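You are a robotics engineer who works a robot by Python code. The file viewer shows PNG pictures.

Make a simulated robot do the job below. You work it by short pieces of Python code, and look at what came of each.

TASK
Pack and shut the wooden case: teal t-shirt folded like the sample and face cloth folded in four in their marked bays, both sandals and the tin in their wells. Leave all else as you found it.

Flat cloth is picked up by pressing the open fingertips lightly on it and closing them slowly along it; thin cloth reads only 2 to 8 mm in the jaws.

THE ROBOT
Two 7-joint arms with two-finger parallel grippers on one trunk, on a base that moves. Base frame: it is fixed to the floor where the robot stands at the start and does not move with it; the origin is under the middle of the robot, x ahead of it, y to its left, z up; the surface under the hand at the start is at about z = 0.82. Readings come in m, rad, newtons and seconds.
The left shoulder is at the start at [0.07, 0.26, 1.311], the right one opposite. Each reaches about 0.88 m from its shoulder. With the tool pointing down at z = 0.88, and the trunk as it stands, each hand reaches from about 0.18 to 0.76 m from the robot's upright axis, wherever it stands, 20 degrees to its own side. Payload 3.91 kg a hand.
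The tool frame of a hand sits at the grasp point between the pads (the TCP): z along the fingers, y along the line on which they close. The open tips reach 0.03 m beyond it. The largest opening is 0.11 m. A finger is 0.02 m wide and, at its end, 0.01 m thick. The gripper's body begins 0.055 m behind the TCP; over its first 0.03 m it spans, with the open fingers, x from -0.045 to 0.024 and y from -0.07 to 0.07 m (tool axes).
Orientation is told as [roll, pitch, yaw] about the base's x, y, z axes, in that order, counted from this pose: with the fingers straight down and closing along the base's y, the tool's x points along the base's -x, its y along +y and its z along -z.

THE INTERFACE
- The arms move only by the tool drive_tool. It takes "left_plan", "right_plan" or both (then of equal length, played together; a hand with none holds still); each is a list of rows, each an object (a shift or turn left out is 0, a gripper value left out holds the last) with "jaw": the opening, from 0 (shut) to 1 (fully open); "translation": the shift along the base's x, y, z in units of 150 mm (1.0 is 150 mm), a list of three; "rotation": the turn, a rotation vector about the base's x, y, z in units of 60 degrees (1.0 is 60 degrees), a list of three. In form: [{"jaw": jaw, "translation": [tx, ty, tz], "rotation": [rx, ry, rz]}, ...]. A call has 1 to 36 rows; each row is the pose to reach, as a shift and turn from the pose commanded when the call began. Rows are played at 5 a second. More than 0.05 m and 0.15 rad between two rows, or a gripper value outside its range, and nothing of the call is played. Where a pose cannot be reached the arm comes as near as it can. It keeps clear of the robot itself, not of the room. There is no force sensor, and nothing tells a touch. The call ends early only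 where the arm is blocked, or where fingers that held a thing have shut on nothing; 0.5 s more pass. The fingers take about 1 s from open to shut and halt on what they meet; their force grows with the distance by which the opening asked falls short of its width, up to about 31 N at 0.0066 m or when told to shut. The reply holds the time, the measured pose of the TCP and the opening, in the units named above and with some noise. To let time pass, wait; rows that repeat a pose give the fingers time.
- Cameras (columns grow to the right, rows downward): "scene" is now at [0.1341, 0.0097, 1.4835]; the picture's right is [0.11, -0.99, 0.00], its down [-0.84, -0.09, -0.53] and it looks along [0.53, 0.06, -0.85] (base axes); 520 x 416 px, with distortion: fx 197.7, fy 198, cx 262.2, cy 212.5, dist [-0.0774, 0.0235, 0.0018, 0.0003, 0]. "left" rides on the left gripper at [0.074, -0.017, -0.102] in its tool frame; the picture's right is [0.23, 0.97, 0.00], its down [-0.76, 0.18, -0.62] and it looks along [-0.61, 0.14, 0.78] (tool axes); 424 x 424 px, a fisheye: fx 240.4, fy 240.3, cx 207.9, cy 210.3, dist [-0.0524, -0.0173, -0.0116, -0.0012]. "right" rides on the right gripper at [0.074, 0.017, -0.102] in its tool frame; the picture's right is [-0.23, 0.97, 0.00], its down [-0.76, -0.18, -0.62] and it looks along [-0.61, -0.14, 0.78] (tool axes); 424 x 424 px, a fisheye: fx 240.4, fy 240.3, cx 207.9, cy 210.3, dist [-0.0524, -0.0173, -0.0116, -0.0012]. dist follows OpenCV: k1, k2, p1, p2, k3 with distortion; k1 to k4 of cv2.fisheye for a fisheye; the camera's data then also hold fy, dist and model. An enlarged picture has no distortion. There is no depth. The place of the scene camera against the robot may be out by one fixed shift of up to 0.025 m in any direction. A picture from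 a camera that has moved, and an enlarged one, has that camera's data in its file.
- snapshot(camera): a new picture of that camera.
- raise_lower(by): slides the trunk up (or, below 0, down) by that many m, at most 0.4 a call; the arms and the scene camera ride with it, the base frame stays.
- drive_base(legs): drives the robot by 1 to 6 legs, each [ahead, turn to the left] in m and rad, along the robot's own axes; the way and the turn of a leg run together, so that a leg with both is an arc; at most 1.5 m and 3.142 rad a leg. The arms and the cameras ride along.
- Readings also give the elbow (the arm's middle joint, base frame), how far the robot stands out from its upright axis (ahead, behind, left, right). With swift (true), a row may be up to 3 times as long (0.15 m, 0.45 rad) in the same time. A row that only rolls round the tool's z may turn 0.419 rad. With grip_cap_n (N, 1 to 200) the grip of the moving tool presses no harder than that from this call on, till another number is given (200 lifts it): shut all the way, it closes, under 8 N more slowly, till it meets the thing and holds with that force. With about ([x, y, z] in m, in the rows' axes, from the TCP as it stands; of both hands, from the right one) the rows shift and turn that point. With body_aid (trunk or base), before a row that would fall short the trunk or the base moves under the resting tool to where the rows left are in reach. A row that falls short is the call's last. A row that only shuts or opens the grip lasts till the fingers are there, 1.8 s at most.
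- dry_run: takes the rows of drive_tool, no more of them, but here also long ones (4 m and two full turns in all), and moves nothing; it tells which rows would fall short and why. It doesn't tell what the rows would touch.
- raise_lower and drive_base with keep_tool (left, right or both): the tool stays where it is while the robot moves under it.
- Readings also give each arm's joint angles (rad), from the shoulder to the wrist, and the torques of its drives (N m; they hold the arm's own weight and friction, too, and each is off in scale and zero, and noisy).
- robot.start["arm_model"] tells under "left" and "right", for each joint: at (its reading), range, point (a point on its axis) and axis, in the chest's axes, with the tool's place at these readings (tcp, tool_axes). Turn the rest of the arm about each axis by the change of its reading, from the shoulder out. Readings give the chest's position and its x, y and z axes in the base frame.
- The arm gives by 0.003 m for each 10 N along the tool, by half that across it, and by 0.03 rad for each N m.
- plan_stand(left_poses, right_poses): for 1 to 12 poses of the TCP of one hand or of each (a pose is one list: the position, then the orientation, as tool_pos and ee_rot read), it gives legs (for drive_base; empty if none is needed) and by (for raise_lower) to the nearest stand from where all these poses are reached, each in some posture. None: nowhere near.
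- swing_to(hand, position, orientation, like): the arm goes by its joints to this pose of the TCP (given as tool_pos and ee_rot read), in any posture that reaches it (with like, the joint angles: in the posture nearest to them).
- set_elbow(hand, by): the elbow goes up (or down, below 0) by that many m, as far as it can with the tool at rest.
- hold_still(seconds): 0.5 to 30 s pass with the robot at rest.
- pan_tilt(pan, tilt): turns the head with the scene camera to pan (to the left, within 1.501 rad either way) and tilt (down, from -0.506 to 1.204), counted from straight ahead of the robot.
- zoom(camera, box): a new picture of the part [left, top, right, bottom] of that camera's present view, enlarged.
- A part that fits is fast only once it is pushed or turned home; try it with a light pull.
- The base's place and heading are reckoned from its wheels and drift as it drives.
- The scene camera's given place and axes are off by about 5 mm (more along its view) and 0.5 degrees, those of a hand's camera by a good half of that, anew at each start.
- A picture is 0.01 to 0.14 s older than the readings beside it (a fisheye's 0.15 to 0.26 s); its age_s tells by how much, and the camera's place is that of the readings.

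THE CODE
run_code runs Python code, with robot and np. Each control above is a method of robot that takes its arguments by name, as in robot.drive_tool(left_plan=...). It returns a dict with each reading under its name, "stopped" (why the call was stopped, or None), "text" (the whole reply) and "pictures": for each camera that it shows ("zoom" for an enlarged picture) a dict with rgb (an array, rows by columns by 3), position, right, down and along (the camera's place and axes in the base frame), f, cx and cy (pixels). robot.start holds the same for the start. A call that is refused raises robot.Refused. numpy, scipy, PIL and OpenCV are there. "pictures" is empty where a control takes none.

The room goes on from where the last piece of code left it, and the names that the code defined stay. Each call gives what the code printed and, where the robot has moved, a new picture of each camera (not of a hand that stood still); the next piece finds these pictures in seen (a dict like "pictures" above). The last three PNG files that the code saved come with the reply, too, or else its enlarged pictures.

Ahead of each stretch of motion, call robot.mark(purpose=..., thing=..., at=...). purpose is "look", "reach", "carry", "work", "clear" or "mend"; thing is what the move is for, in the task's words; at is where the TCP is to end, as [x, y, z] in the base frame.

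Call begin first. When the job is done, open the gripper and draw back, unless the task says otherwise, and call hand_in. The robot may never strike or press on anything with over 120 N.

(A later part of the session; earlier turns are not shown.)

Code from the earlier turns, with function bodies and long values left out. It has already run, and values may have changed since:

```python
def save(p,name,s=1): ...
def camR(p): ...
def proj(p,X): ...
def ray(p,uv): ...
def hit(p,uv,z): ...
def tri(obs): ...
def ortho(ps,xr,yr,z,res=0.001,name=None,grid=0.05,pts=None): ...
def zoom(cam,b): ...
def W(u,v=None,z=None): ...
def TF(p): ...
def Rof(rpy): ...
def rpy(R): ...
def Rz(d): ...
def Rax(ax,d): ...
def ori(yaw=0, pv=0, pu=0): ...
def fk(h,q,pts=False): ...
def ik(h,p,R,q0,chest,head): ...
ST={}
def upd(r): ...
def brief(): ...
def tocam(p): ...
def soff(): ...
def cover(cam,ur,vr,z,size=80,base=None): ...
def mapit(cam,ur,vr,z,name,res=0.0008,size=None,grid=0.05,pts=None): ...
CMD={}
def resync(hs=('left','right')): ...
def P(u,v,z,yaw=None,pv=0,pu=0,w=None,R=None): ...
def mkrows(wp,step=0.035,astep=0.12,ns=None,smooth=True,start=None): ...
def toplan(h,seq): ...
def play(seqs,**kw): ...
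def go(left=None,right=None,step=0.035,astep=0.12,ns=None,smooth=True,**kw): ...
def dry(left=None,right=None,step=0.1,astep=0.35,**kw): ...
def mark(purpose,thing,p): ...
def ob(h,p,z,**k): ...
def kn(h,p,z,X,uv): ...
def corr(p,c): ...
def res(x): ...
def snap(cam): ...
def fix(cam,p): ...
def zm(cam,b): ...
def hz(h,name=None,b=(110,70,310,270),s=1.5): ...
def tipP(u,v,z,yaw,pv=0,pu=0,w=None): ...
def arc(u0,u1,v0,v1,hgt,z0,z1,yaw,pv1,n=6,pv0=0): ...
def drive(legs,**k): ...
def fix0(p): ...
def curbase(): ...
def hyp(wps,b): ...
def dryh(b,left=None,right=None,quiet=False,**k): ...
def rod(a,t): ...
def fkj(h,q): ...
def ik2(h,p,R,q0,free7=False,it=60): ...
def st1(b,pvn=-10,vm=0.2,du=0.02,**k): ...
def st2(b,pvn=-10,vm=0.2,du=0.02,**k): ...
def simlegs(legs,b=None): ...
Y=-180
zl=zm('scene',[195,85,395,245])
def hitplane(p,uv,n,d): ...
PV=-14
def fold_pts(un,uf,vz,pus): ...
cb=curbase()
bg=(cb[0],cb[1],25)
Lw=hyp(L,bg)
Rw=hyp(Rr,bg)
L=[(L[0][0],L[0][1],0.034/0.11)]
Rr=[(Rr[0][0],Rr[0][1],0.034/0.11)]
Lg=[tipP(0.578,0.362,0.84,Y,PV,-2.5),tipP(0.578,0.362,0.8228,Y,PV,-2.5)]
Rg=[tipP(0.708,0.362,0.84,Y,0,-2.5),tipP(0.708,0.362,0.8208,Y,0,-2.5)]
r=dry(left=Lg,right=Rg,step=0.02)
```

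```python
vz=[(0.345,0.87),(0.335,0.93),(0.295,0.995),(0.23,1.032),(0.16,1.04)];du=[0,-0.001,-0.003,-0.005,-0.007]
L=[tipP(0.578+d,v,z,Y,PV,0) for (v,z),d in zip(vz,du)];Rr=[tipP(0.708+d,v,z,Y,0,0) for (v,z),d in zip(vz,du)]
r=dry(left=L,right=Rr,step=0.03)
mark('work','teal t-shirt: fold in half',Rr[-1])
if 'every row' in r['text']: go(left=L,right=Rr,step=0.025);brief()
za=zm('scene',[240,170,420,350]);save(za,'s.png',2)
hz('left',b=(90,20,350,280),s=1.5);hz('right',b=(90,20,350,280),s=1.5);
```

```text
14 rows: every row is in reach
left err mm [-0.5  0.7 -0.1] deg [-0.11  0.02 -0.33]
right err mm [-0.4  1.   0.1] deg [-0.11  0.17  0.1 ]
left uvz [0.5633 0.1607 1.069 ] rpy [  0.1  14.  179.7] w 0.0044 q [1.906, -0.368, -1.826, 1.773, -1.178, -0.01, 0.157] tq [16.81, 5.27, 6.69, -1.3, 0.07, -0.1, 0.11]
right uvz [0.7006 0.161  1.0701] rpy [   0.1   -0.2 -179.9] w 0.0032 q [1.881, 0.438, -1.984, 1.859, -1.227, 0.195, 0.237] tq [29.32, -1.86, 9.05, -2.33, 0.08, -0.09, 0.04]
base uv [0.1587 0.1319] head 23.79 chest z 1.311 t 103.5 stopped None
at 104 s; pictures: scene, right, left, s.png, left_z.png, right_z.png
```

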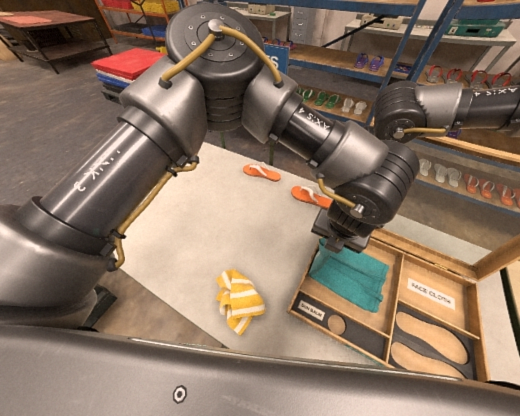

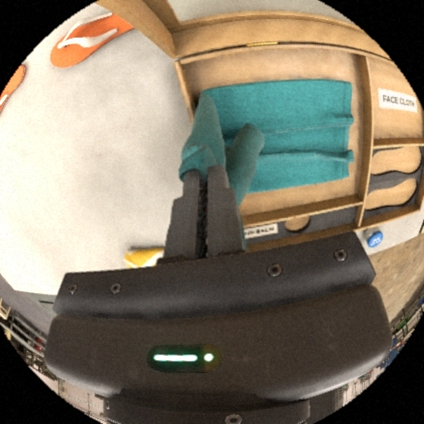

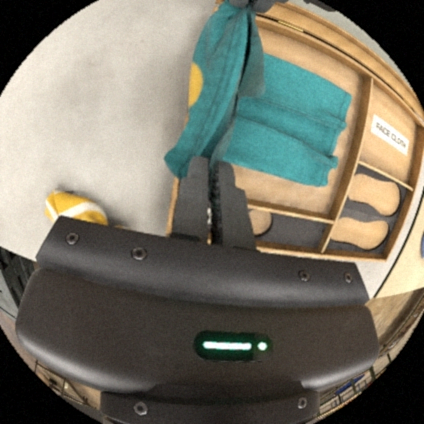

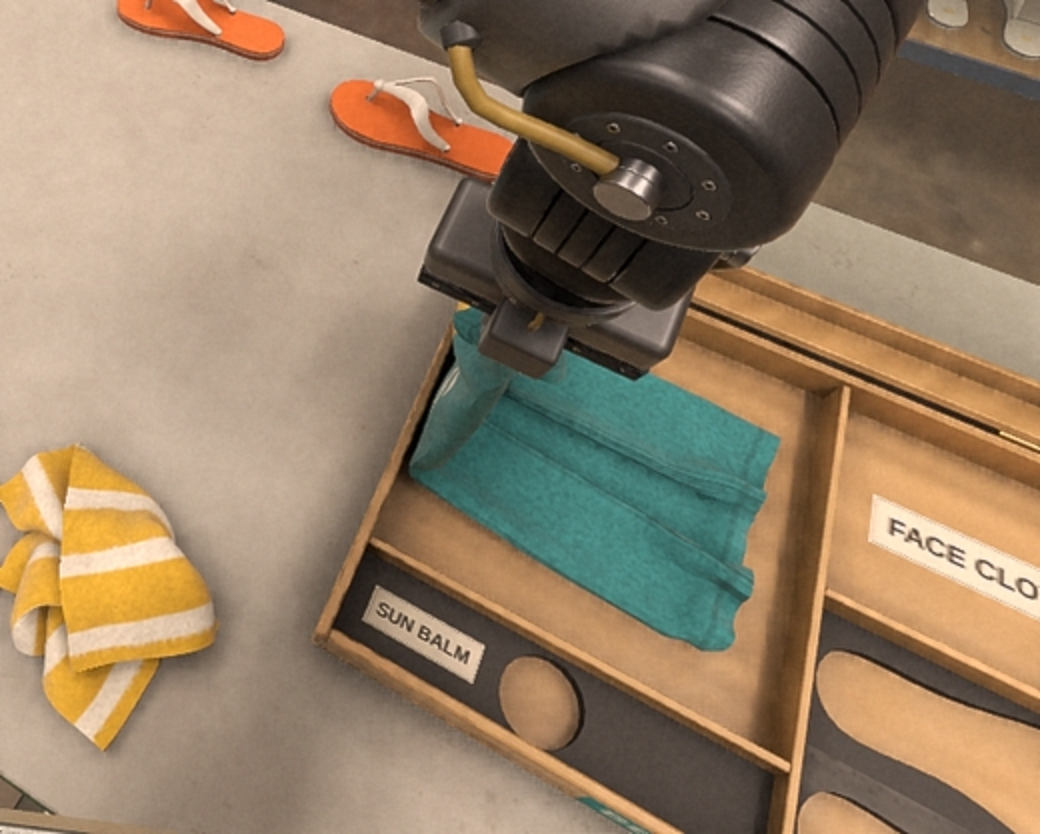

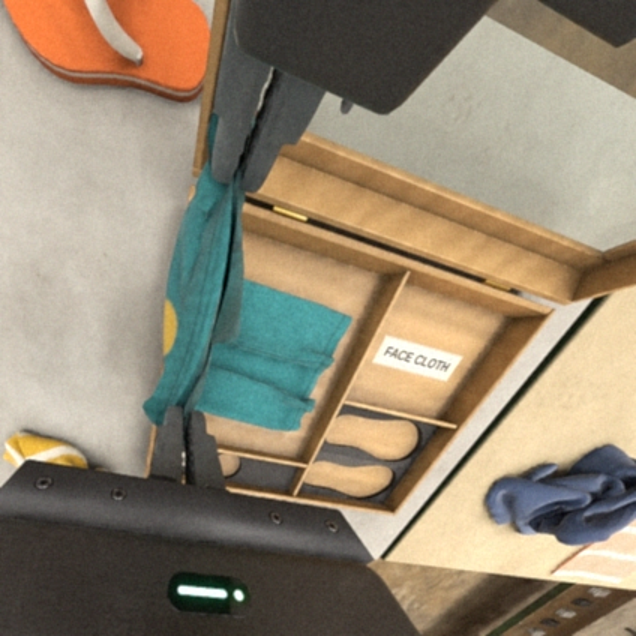

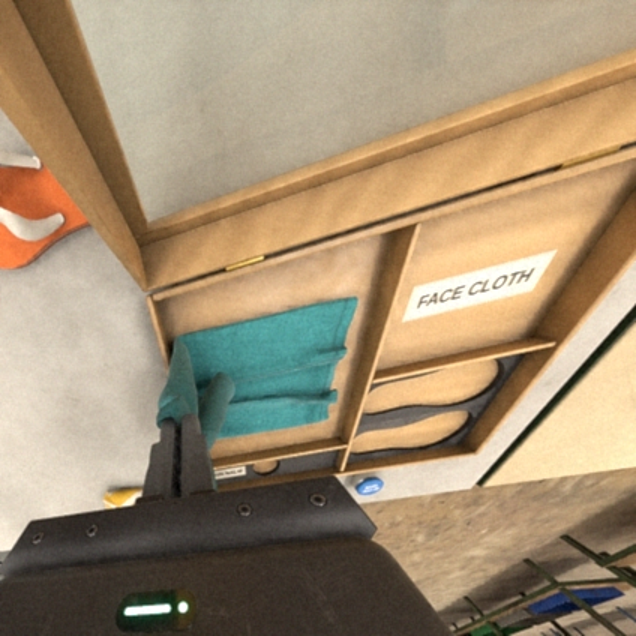

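```python
drive([[0,np.radians(-33)]],keep_tool='both');brief()
hz('right',b=(160,60,300,220),s=2);
pr=snap('scene');print(proj(pr,[[0.63,0.16,1.0],[0.63,0.16,0.83],[0.63,-0.08,0.83]]))
za=zm('scene',[190,190,320,294]);save(za,'s.png',2)
Cr=mapit('right',(0.48,0.8),(-0.12,0.24),0.831,'mr.png',0.0005,size=100,grid=0.02)
```

```text
left uvz [0.5635 0.1647 1.0689] rpy [   0.1   14.  -179.4] w 0.0044 q [1.92, 0.101, -1.916, 2.34, -1.285, -0.129, 0.787] tq [17.81, 1.75, 5.31, -0.34, -0.14, -0.14, 0.04]
right uvz [0.7001 0.1661 1.0698] rpy [   0.1   -0.1 -179.7] w 0.0032 q [1.827, -0.408, -2.021, 0.99, -1.225, 0.496, -0.297] tq [29.16, 5.29, 6.3, -4.5, 0.17, -0.04, 0.08]
base uv [0.1562 0.1301] head -8.75 chest z 1.3108 t 109.8 stopped None
[[244.8186 221.4633]
 [248.0736 246.228 ]
 [311.2708 243.1786]]
at 110 s; pictures: scene, right, left, right_z.png, s.png, mr.png
```

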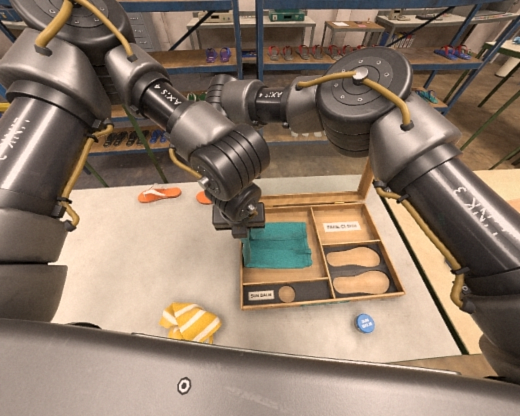

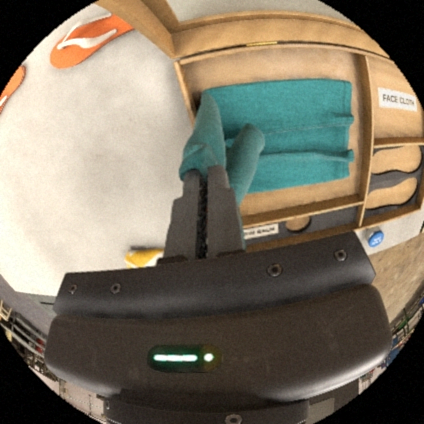

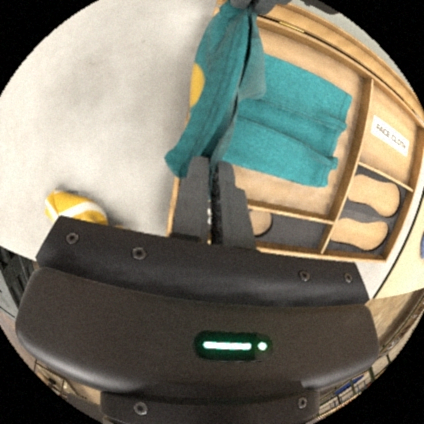

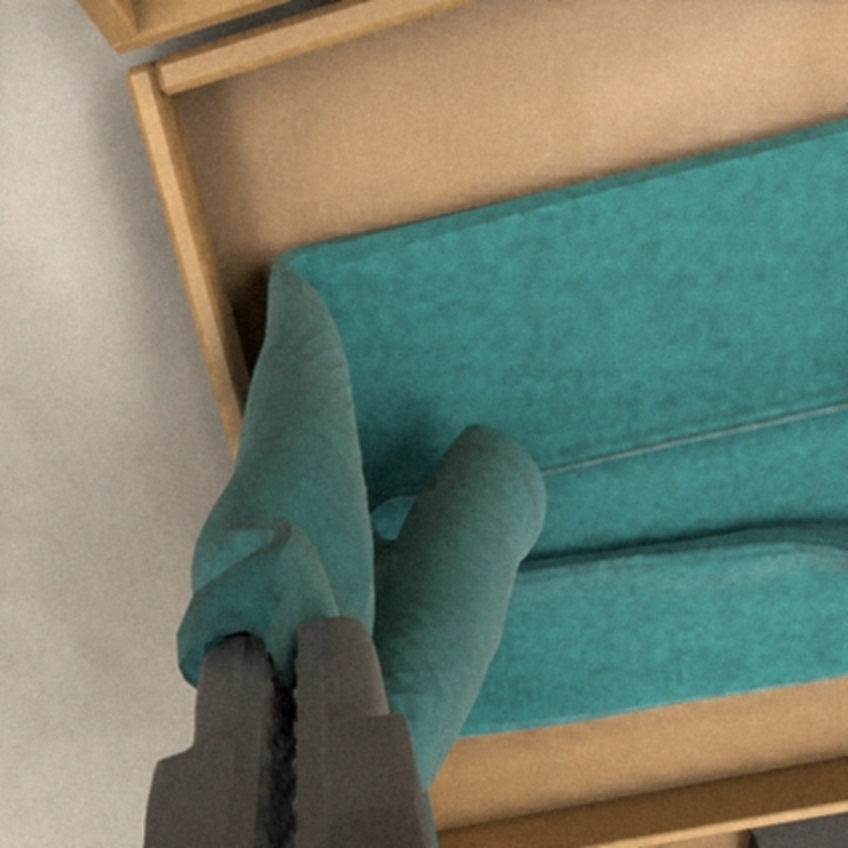

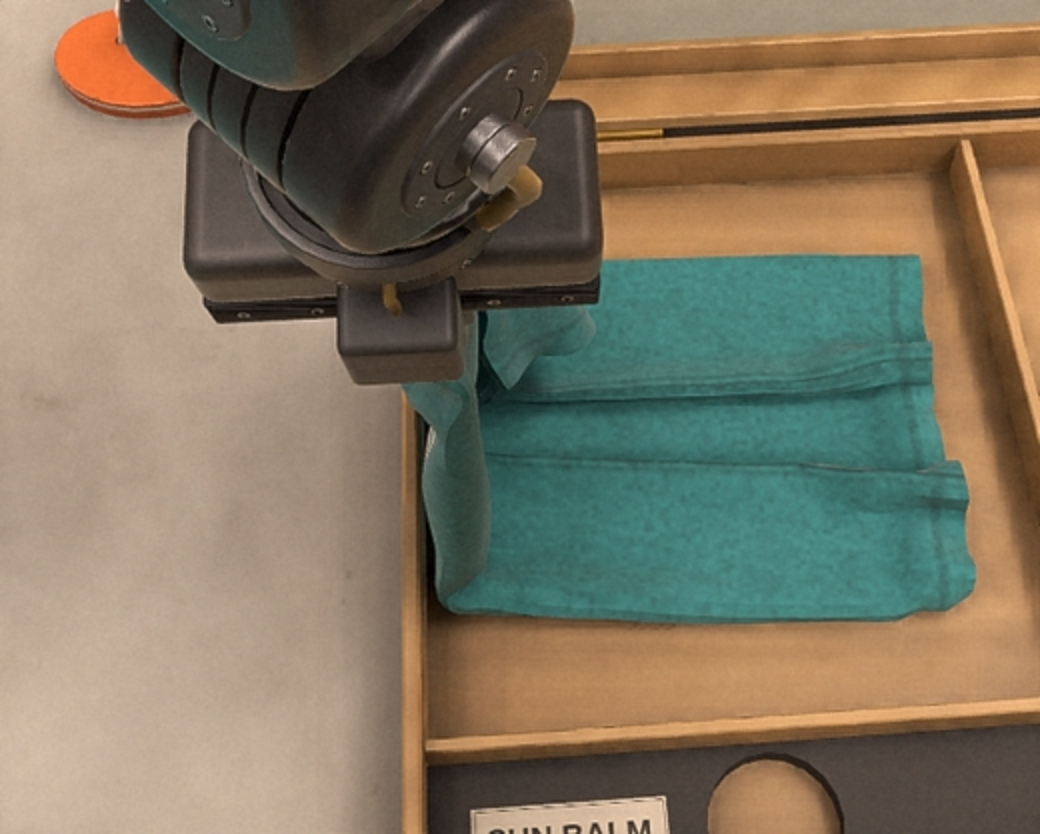

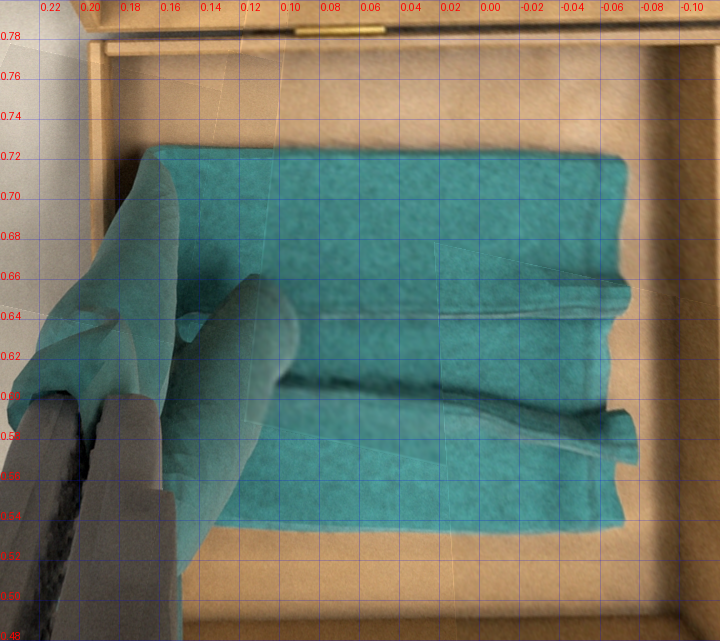

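```python
vz=[(0.09,1.018),(0.028,0.962),(-0.012,0.90),(-0.027,0.862),(-0.028,0.845)];du=[-0.012,-0.016,-0.017,-0.015,-0.014]
L=[tipP(0.578+d,v,z,Y,PV,0) for (v,z),d in zip(vz,du)];Rr=[tipP(0.708+d,v,z,Y,0,0) for (v,z),d in zip(vz,du)]
r=dry(left=L,right=Rr,step=0.03)
mark('work','teal t-shirt: fold in half',Rr[-1])
if 'every row' in r['text']: go(left=L,right=Rr,step=0.025,ns=[0,0,0,2,2]);brief()
M=mapit('scene',(0.46,0.82),(-0.14,0.22),0.845,'ms.png',0.0005,grid=0.02,size=70)
hz('left',b=(90,20,350,280),s=2);hz('right',b=(90,20,350,280),s=2);
```

```text
12 rows: every row is in reach
left err mm [-0.2  0.3  0.8] deg [ 0.   -0.09  0.1 ]
right err mm [-0.9  0.   0.7] deg [-0.   -0.23 -0.08]
left uvz [ 0.5566 -0.0277  0.8749] rpy [   0.    14.1 -179.9] w 0.0044 q [1.401, -0.375, -2.061, 1.417, -1.223, -0.319, 0.412] tq [15.95, -2.17, 5.53, 0.71, 0.02, 0.03, 0.04]
right uvz [ 0.6931 -0.028   0.8757] rpy [  0.    0.2 179.9] w 0.0032 q [1.508, 0.03, -2.173, 1.267, -0.97, 0.106, -0.428] tq [31.73, -1.12, 7.05, -2.57, 0.34, -0.19, 0.03]
base uv [0.1562 0.1301] head -8.75 chest z 1.3108 t 113.3 stopped None
at 114 s; pictures: scene, right, left, ms.png, left_z.png, right_z.png
```

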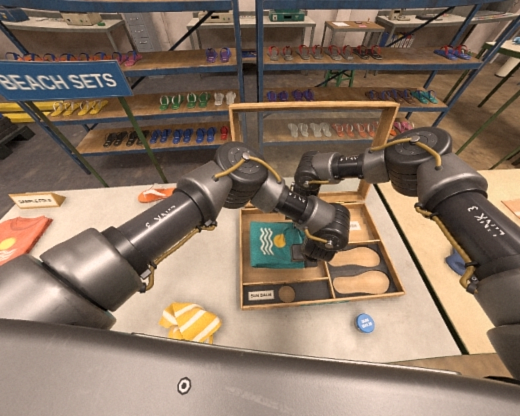

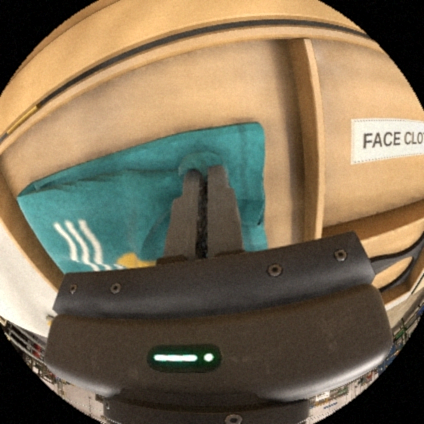

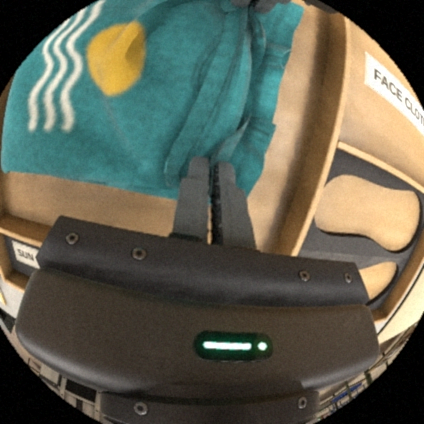

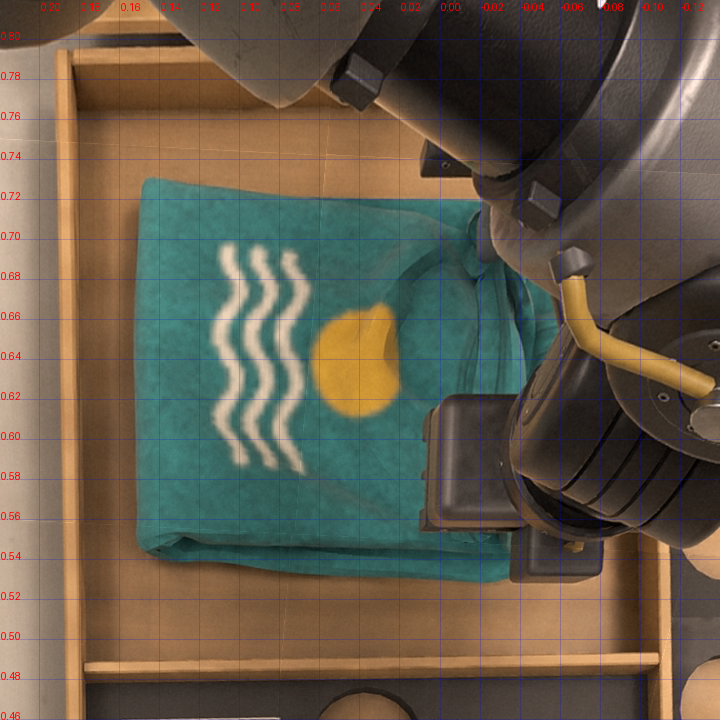

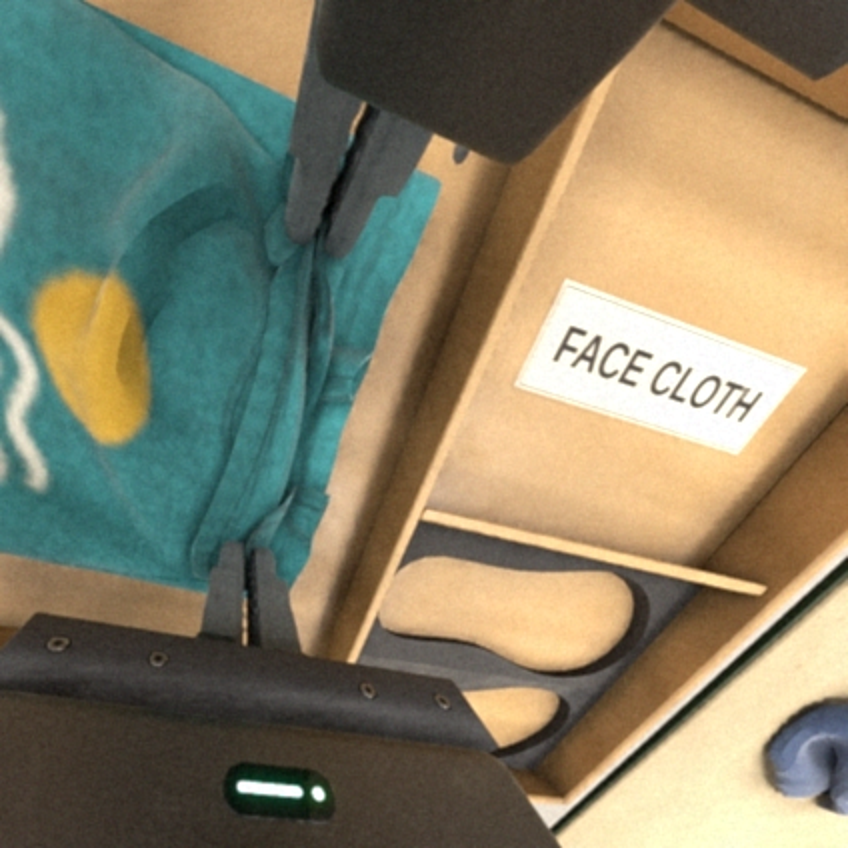

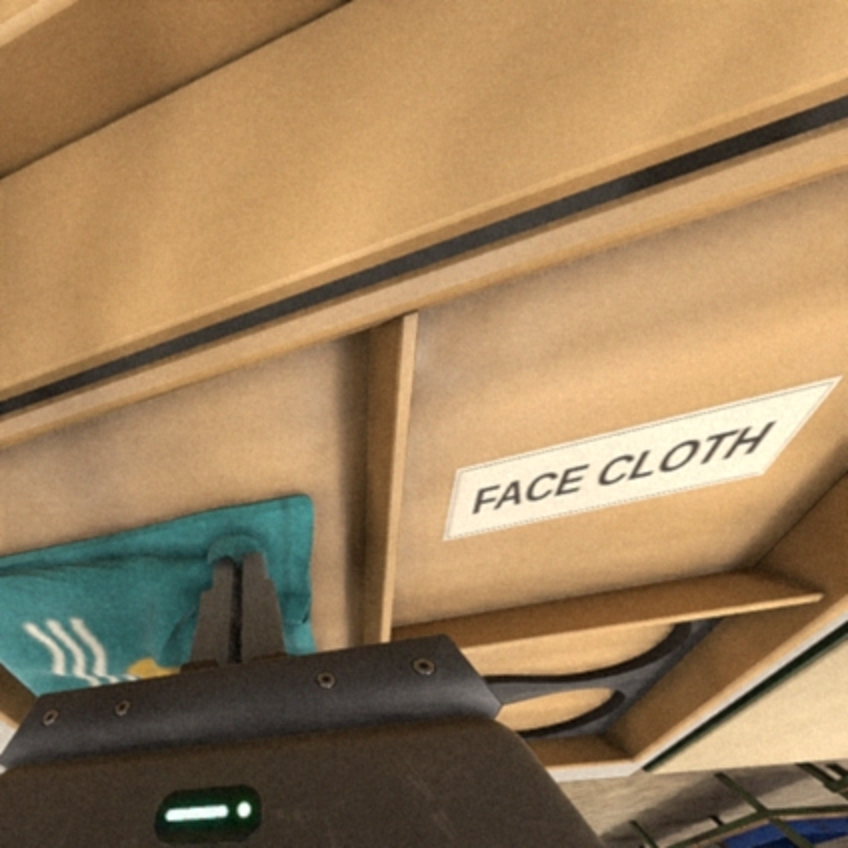

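```python
seq=[(-0.034,0.8455,-2,0.016),(-0.052,0.8435,-7,0.016),(-0.072,0.8445,-12,0.016),(-0.078,0.872,-13,0.016),(-0.03,0.93,-4,0.03)]
L=[tipP(0.564,v,z+0.001,Y,PV,pu,w=w) for v,z,pu,w in seq];Rr=[tipP(0.694,v,z,Y,0,pu,w=w) for v,z,pu,w in seq]
L[-1]=tipP(0.50,0.06,0.93,Y,PV,0,w=0.03)
r=dry(left=L,right=Rr,step=0.02)
mark('clear','teal t-shirt',Rr[-1])
if 'every row' in r['text']: go(left=L,right=Rr,ns=[3,3,3,2,3]);brief()
M=mapit('scene',(0.46,0.82),(-0.14,0.22),0.845,'ms.png',0.0005,grid=0.02,size=70)
Cl=mapit('left',(0.46,0.82),(-0.14,0.22),0.845,'ml.png',0.0005,size=150,grid=0.02)
hz('right',b=(100,60,320,280),s=2);
```

```text
13 rows: every row is in reach
left err mm [-1.   0.9 -0.1] deg [ 0.11 -0.09 -0.05]
right err mm [-0.  1. -0.] deg [-0.18 -0.11 -0.02]
left uvz [0.4917 0.0609 0.959 ] rpy [ -0.1  14.1 179.9] w 0.0296 q [1.691, -0.328, -2.058, 2.07, -1.253, -0.286, 0.953] tq [16.28, 2.46, 5.41, 1.24, -0.41, -0.17, 0.11]
right uvz [ 0.694  -0.0269  0.9599] rpy [  4.2   0.1 180. ] w 0.0302 q [1.644, 0.035, -2.054, 1.374, -1.178, 0.134, -0.372] tq [32.55, -0.52, 8.53, -2.09, -0.18, -0.05, 0.09]
base uv [0.1562 0.1301] head -8.75 chest z 1.3094 t 118.7 stopped None
at 119 s; pictures: scene, right, left, ms.png, ml.png, right_z.png
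```

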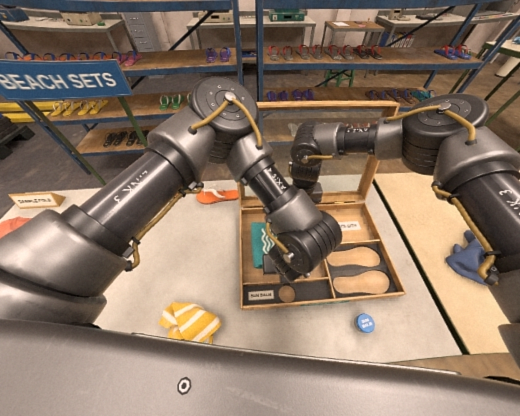

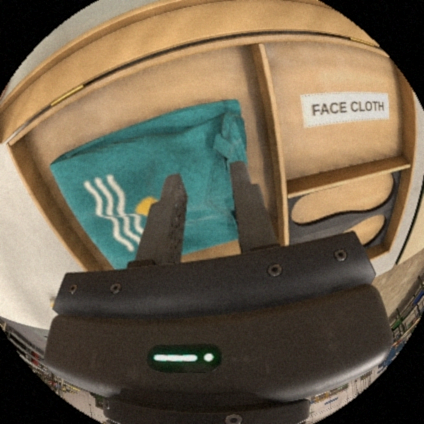

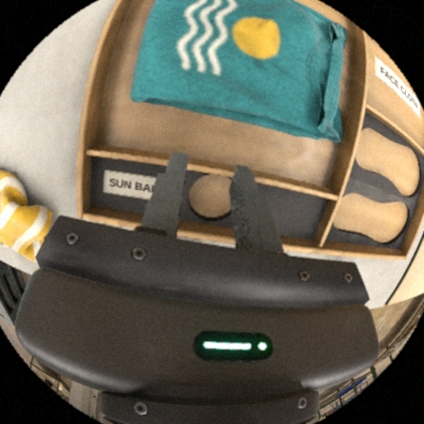

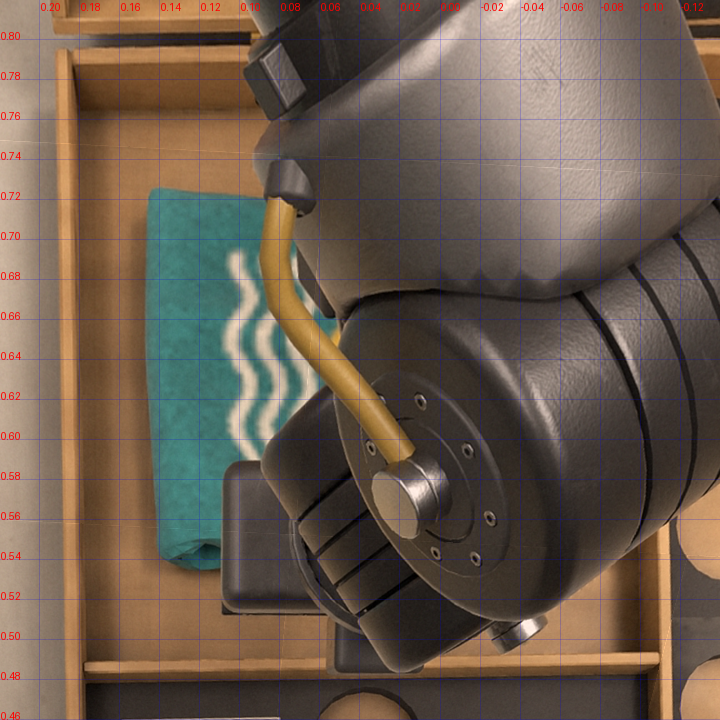

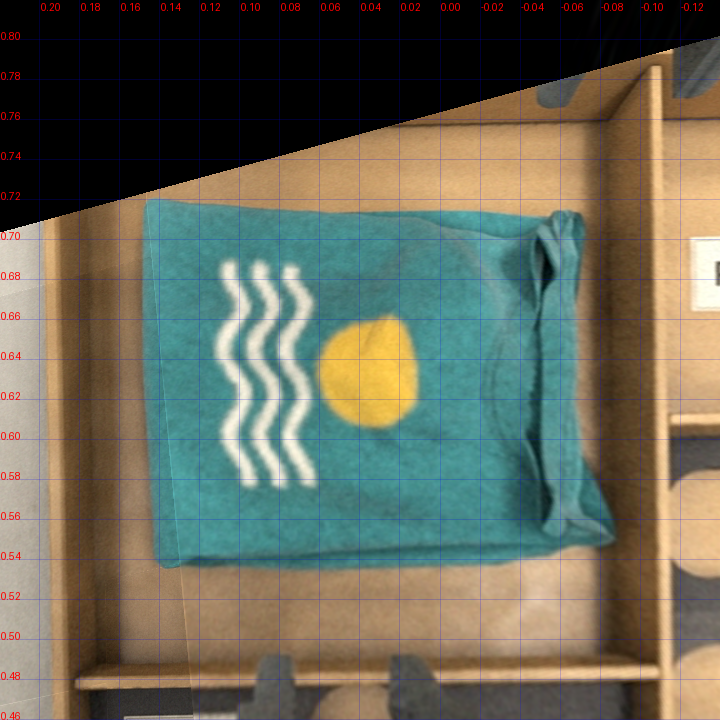

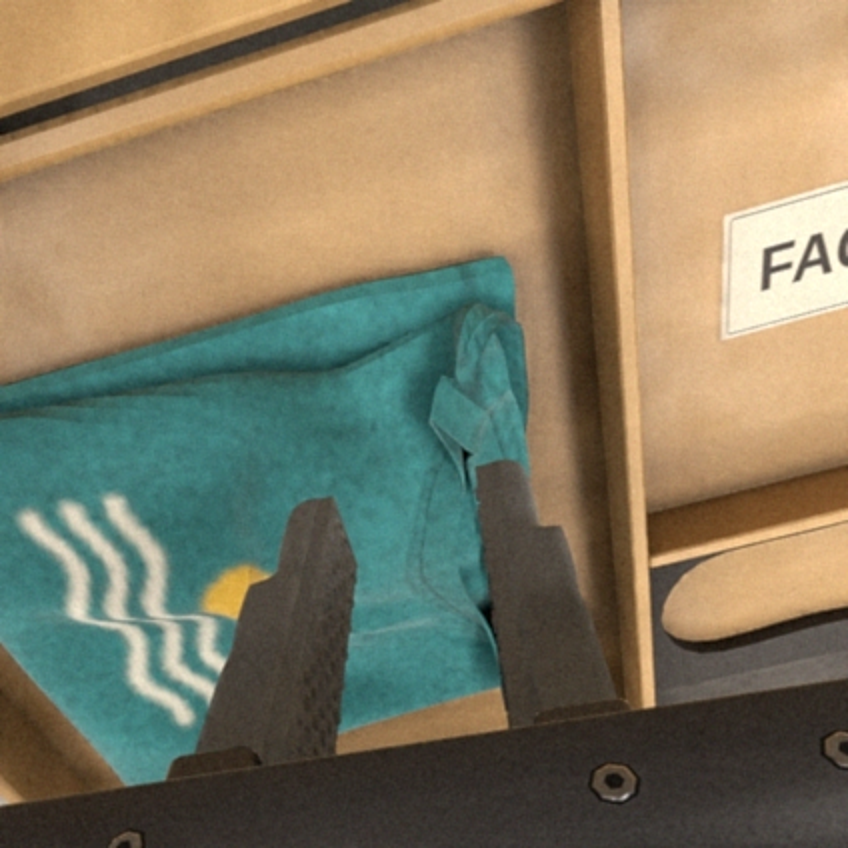

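```python
za=hz('left',b=(250,5,390,145),s=2)
zb=hz('right',b=(195,90,285,180),s=2)
```

```text
at 119 s; pictures: left_z.png, right_z.png
```

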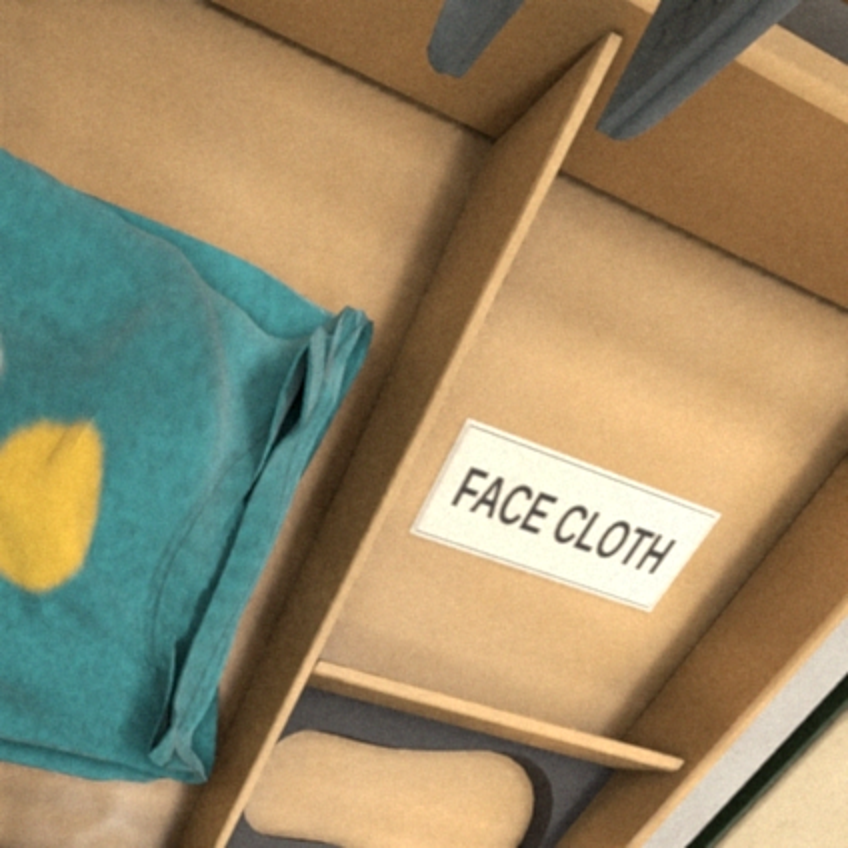

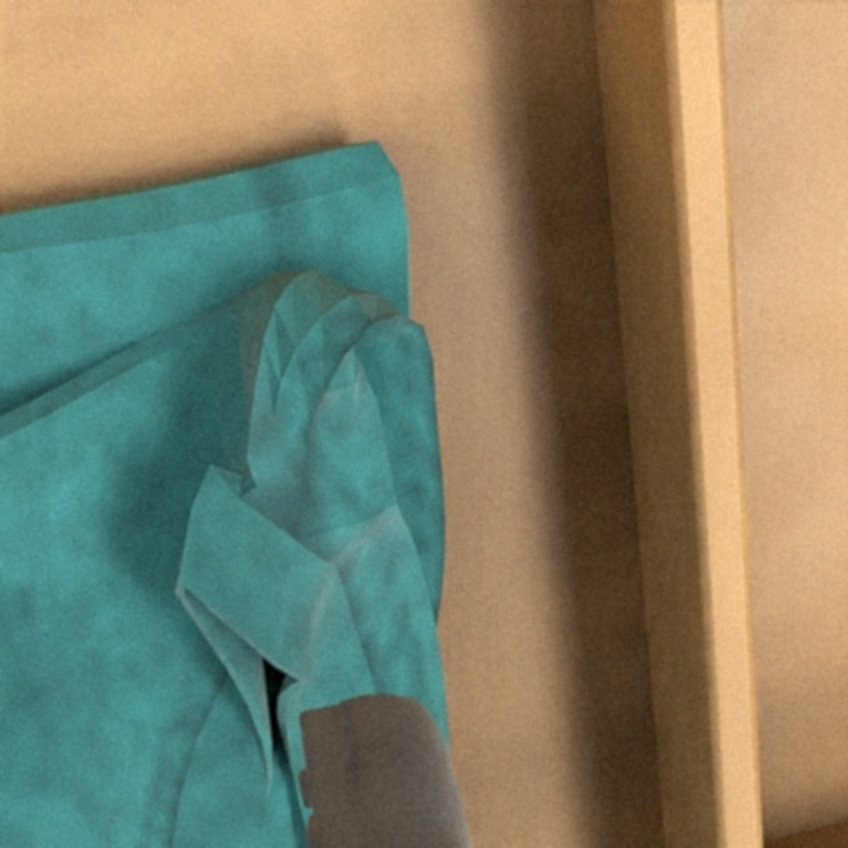

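```python
Rr=[tipP(0.66,-0.02,0.915,-130,w=0.07),tipP(0.628,-0.026,0.875,-90,w=0.098),tipP(0.627,-0.029,0.845,-90),tipP(0.627,-0.06,0.8435,-90),tipP(0.627,-0.083,0.8435,-90),tipP(0.627,-0.087,0.875,-90),tipP(0.60,-0.06,0.94,-90,w=0.06)]
L=[tipP(0.45,0.17,0.95,-165,-8),tipP(0.42,0.27,0.96,-150,0),tipP(0.41,0.31,0.96,-135,0),tipP(0.40,0.33,0.96,-120,0),tipP(0.40,0.34,0.96,-105,0),tipP(0.40,0.345,0.96,-95,0),tipP(0.40,0.35,0.96,-90,0)]
r=dry(left=L,right=Rr,step=0.03)
mark('work','teal t-shirt: smooth the collar',Rr[-3])
if 'every row' in r['text']: go(left=L,right=Rr,ns=[0,0,2,3,3,2,0],astep=0.14);brief()
M=mapit('scene',(0.46,0.82),(-0.14,0.22),0.845,'ms.png',0.0005,grid=0.02,size=70)
Fl=mapit('left',(0.24,0.5),(0.2,0.48),0.835,'ml.png',0.0003,size=130,grid=0.02)
Fs=mapit('scene',(0.24,0.5),(0.2,0.48),0.835,'fs.png',0.0003,size=60,grid=0.02)
```

```text
19 rows: left hand would fall short: row 6, 7, 8, 9, 10, 11, 12, 13, 14, 15, 16, 17, 18, 19 (row 6: joint 2, 4 at its end (1 is at the shoulder); short by 0.014 m and 0.035 rad; the last pose is in reach with the trunk moved by -0.4 m; with body_aid the robot looks for a place from which the rows are in reach)
at 119 s; pictures: scene, ms.png, ml.png, fs.png
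```

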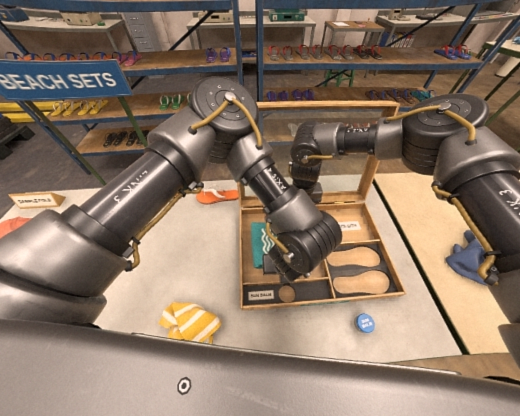

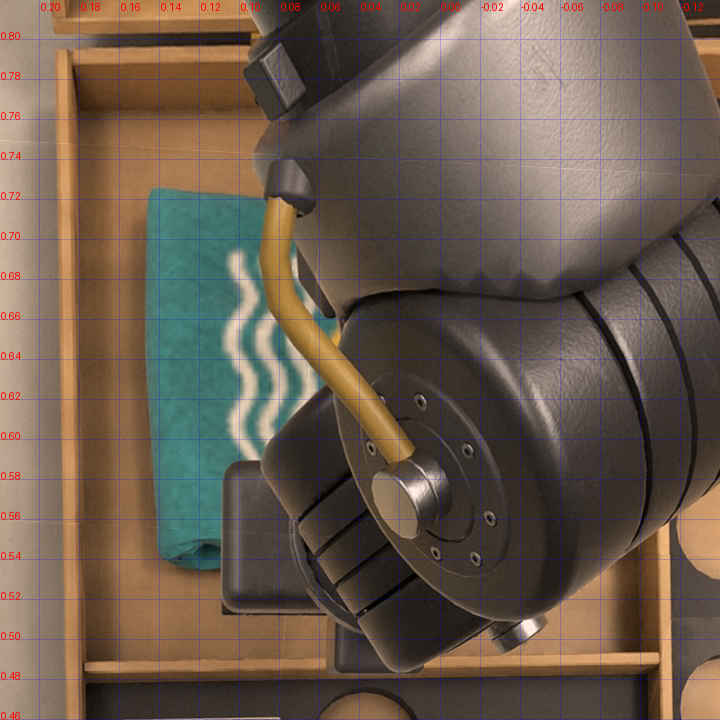

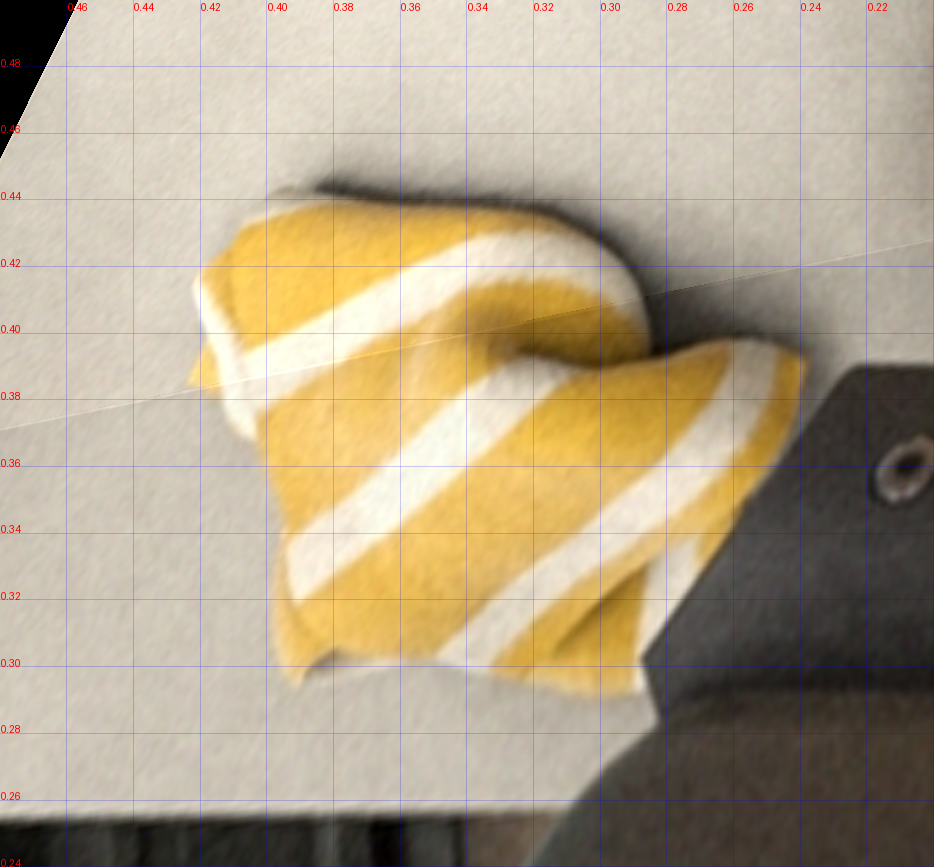

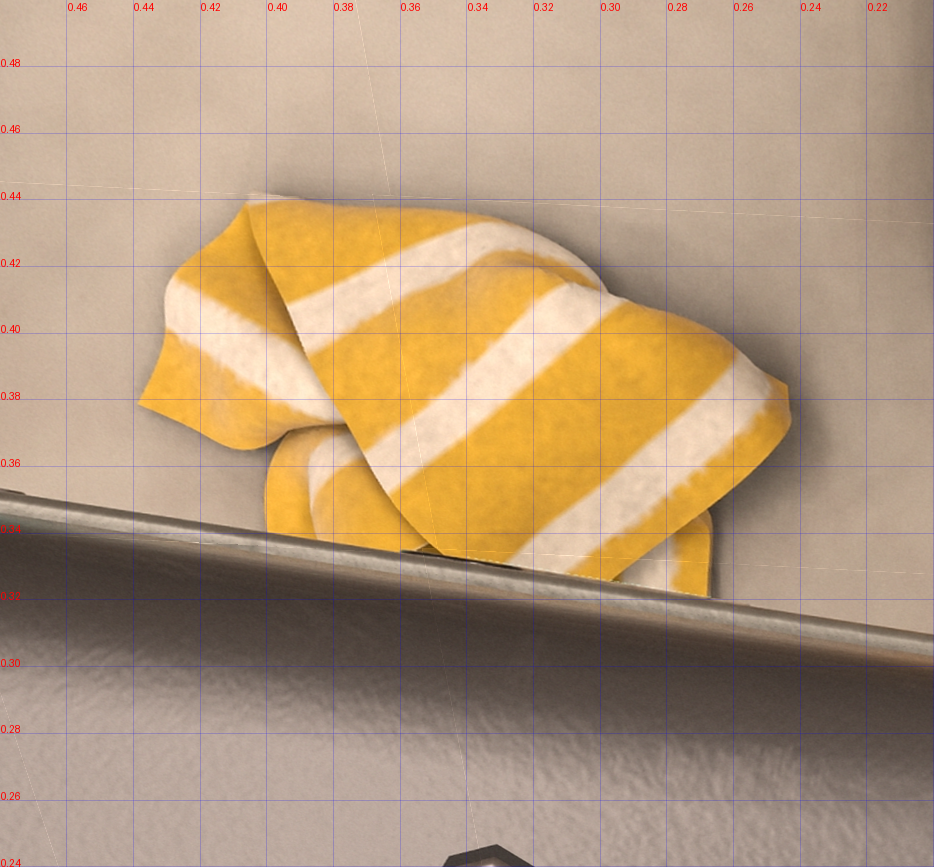

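```python
L=[tipP(0.495,0.16,0.95,-165,-8),tipP(0.49,0.23,0.96,-150,0)]+[tipP(0.49,0.26,0.96,-140,0)]*5
r=dry(left=L,right=Rr,step=0.03)
mark('work','teal t-shirt: smooth the collar',Rr[-3])
if 'every row' in r['text']: go(left=L,right=Rr,ns=[0,0,2,3,3,2,0],astep=0.14);brief()
M=mapit('scene',(0.46,0.82),(-0.14,0.22),0.845,'ms.png',0.0005,grid=0.02,size=70)
hz('right',b=(90,0,330,240),s=2);
```

```text
17 rows: every row is in reach
left err mm [ 0.3  1.2 -0.4] deg [-0.15  0.18 -0.13]
right err mm [-0.3  0.6 -0. ] deg [ 0.17 -0.23  0.  ]
left uvz [0.4903 0.2612 0.9896] rpy [   0.    -0.2 -140.1] w 0.0296 q [1.991, 0.066, -2.562, 2.51, -0.592, -0.372, 1.293] tq [17.57, 0.9, 2.72, 2.62, 0.05, 0.0, 0.14]
right uvz [ 0.5997 -0.0594  0.97  ] rpy [  0.2   0.2 -90. ] w 0.0597 q [1.709, 0.25, -2.079, 1.892, -1.075, -0.019, -1.689] tq [29.24, -0.35, 8.02, -1.22, 0.25, 0.13, 0.05]
base uv [0.1562 0.1301] head -8.75 chest z 1.3111 t 124.3 stopped None
at 124 s; pictures: scene, right, left, ms.png, right_z.png
```

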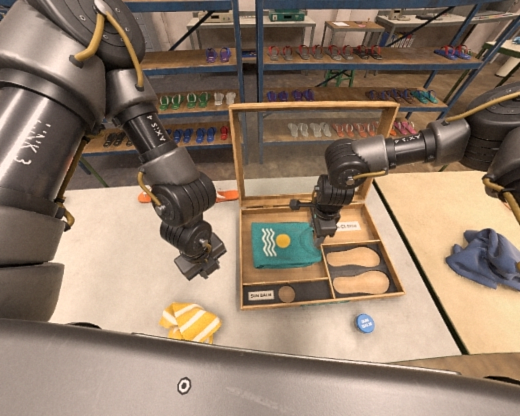

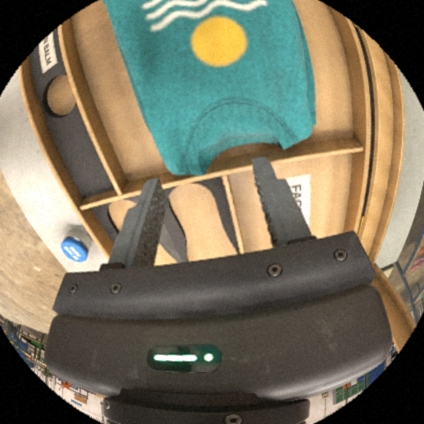

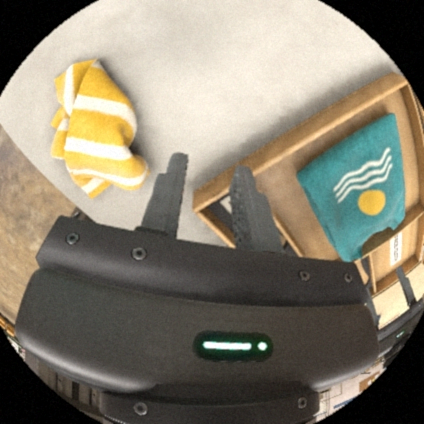

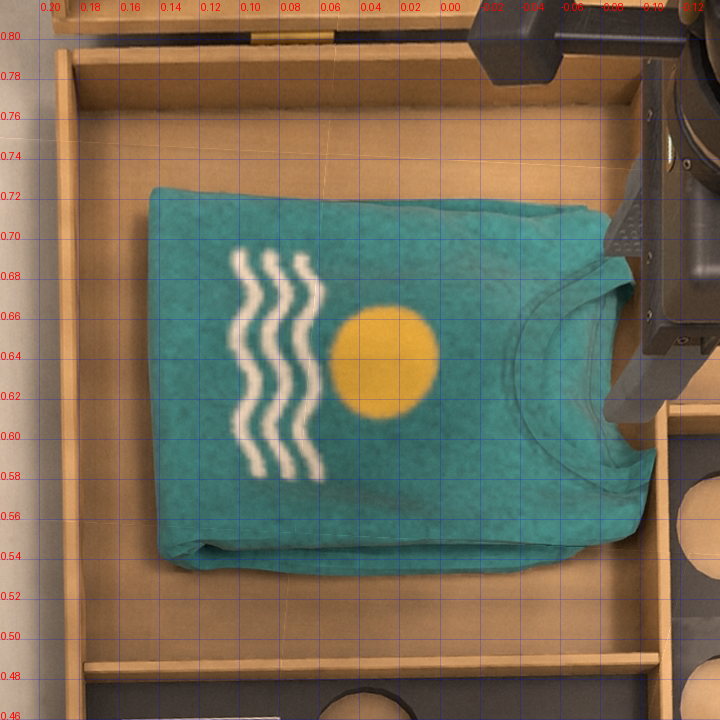

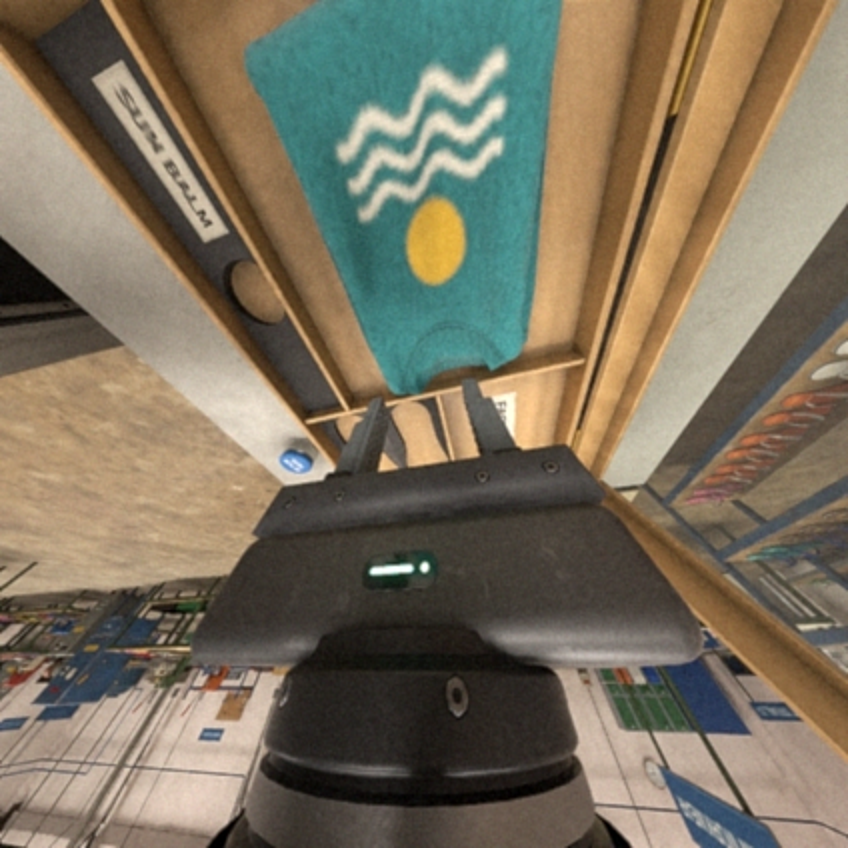

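```python
za=hz('right',b=(150,125,240,215),s=2)
zb=zm('scene',[296,236,346,276]);save(zb,'s.png',1.6)
Fl2=mapit('left',(0.24,0.5),(0.2,0.48),0.835,'ml.png',0.0003,size=110,grid=0.02)
```

```text
at 124 s; pictures: right_z.png, s.png, ml.png
```

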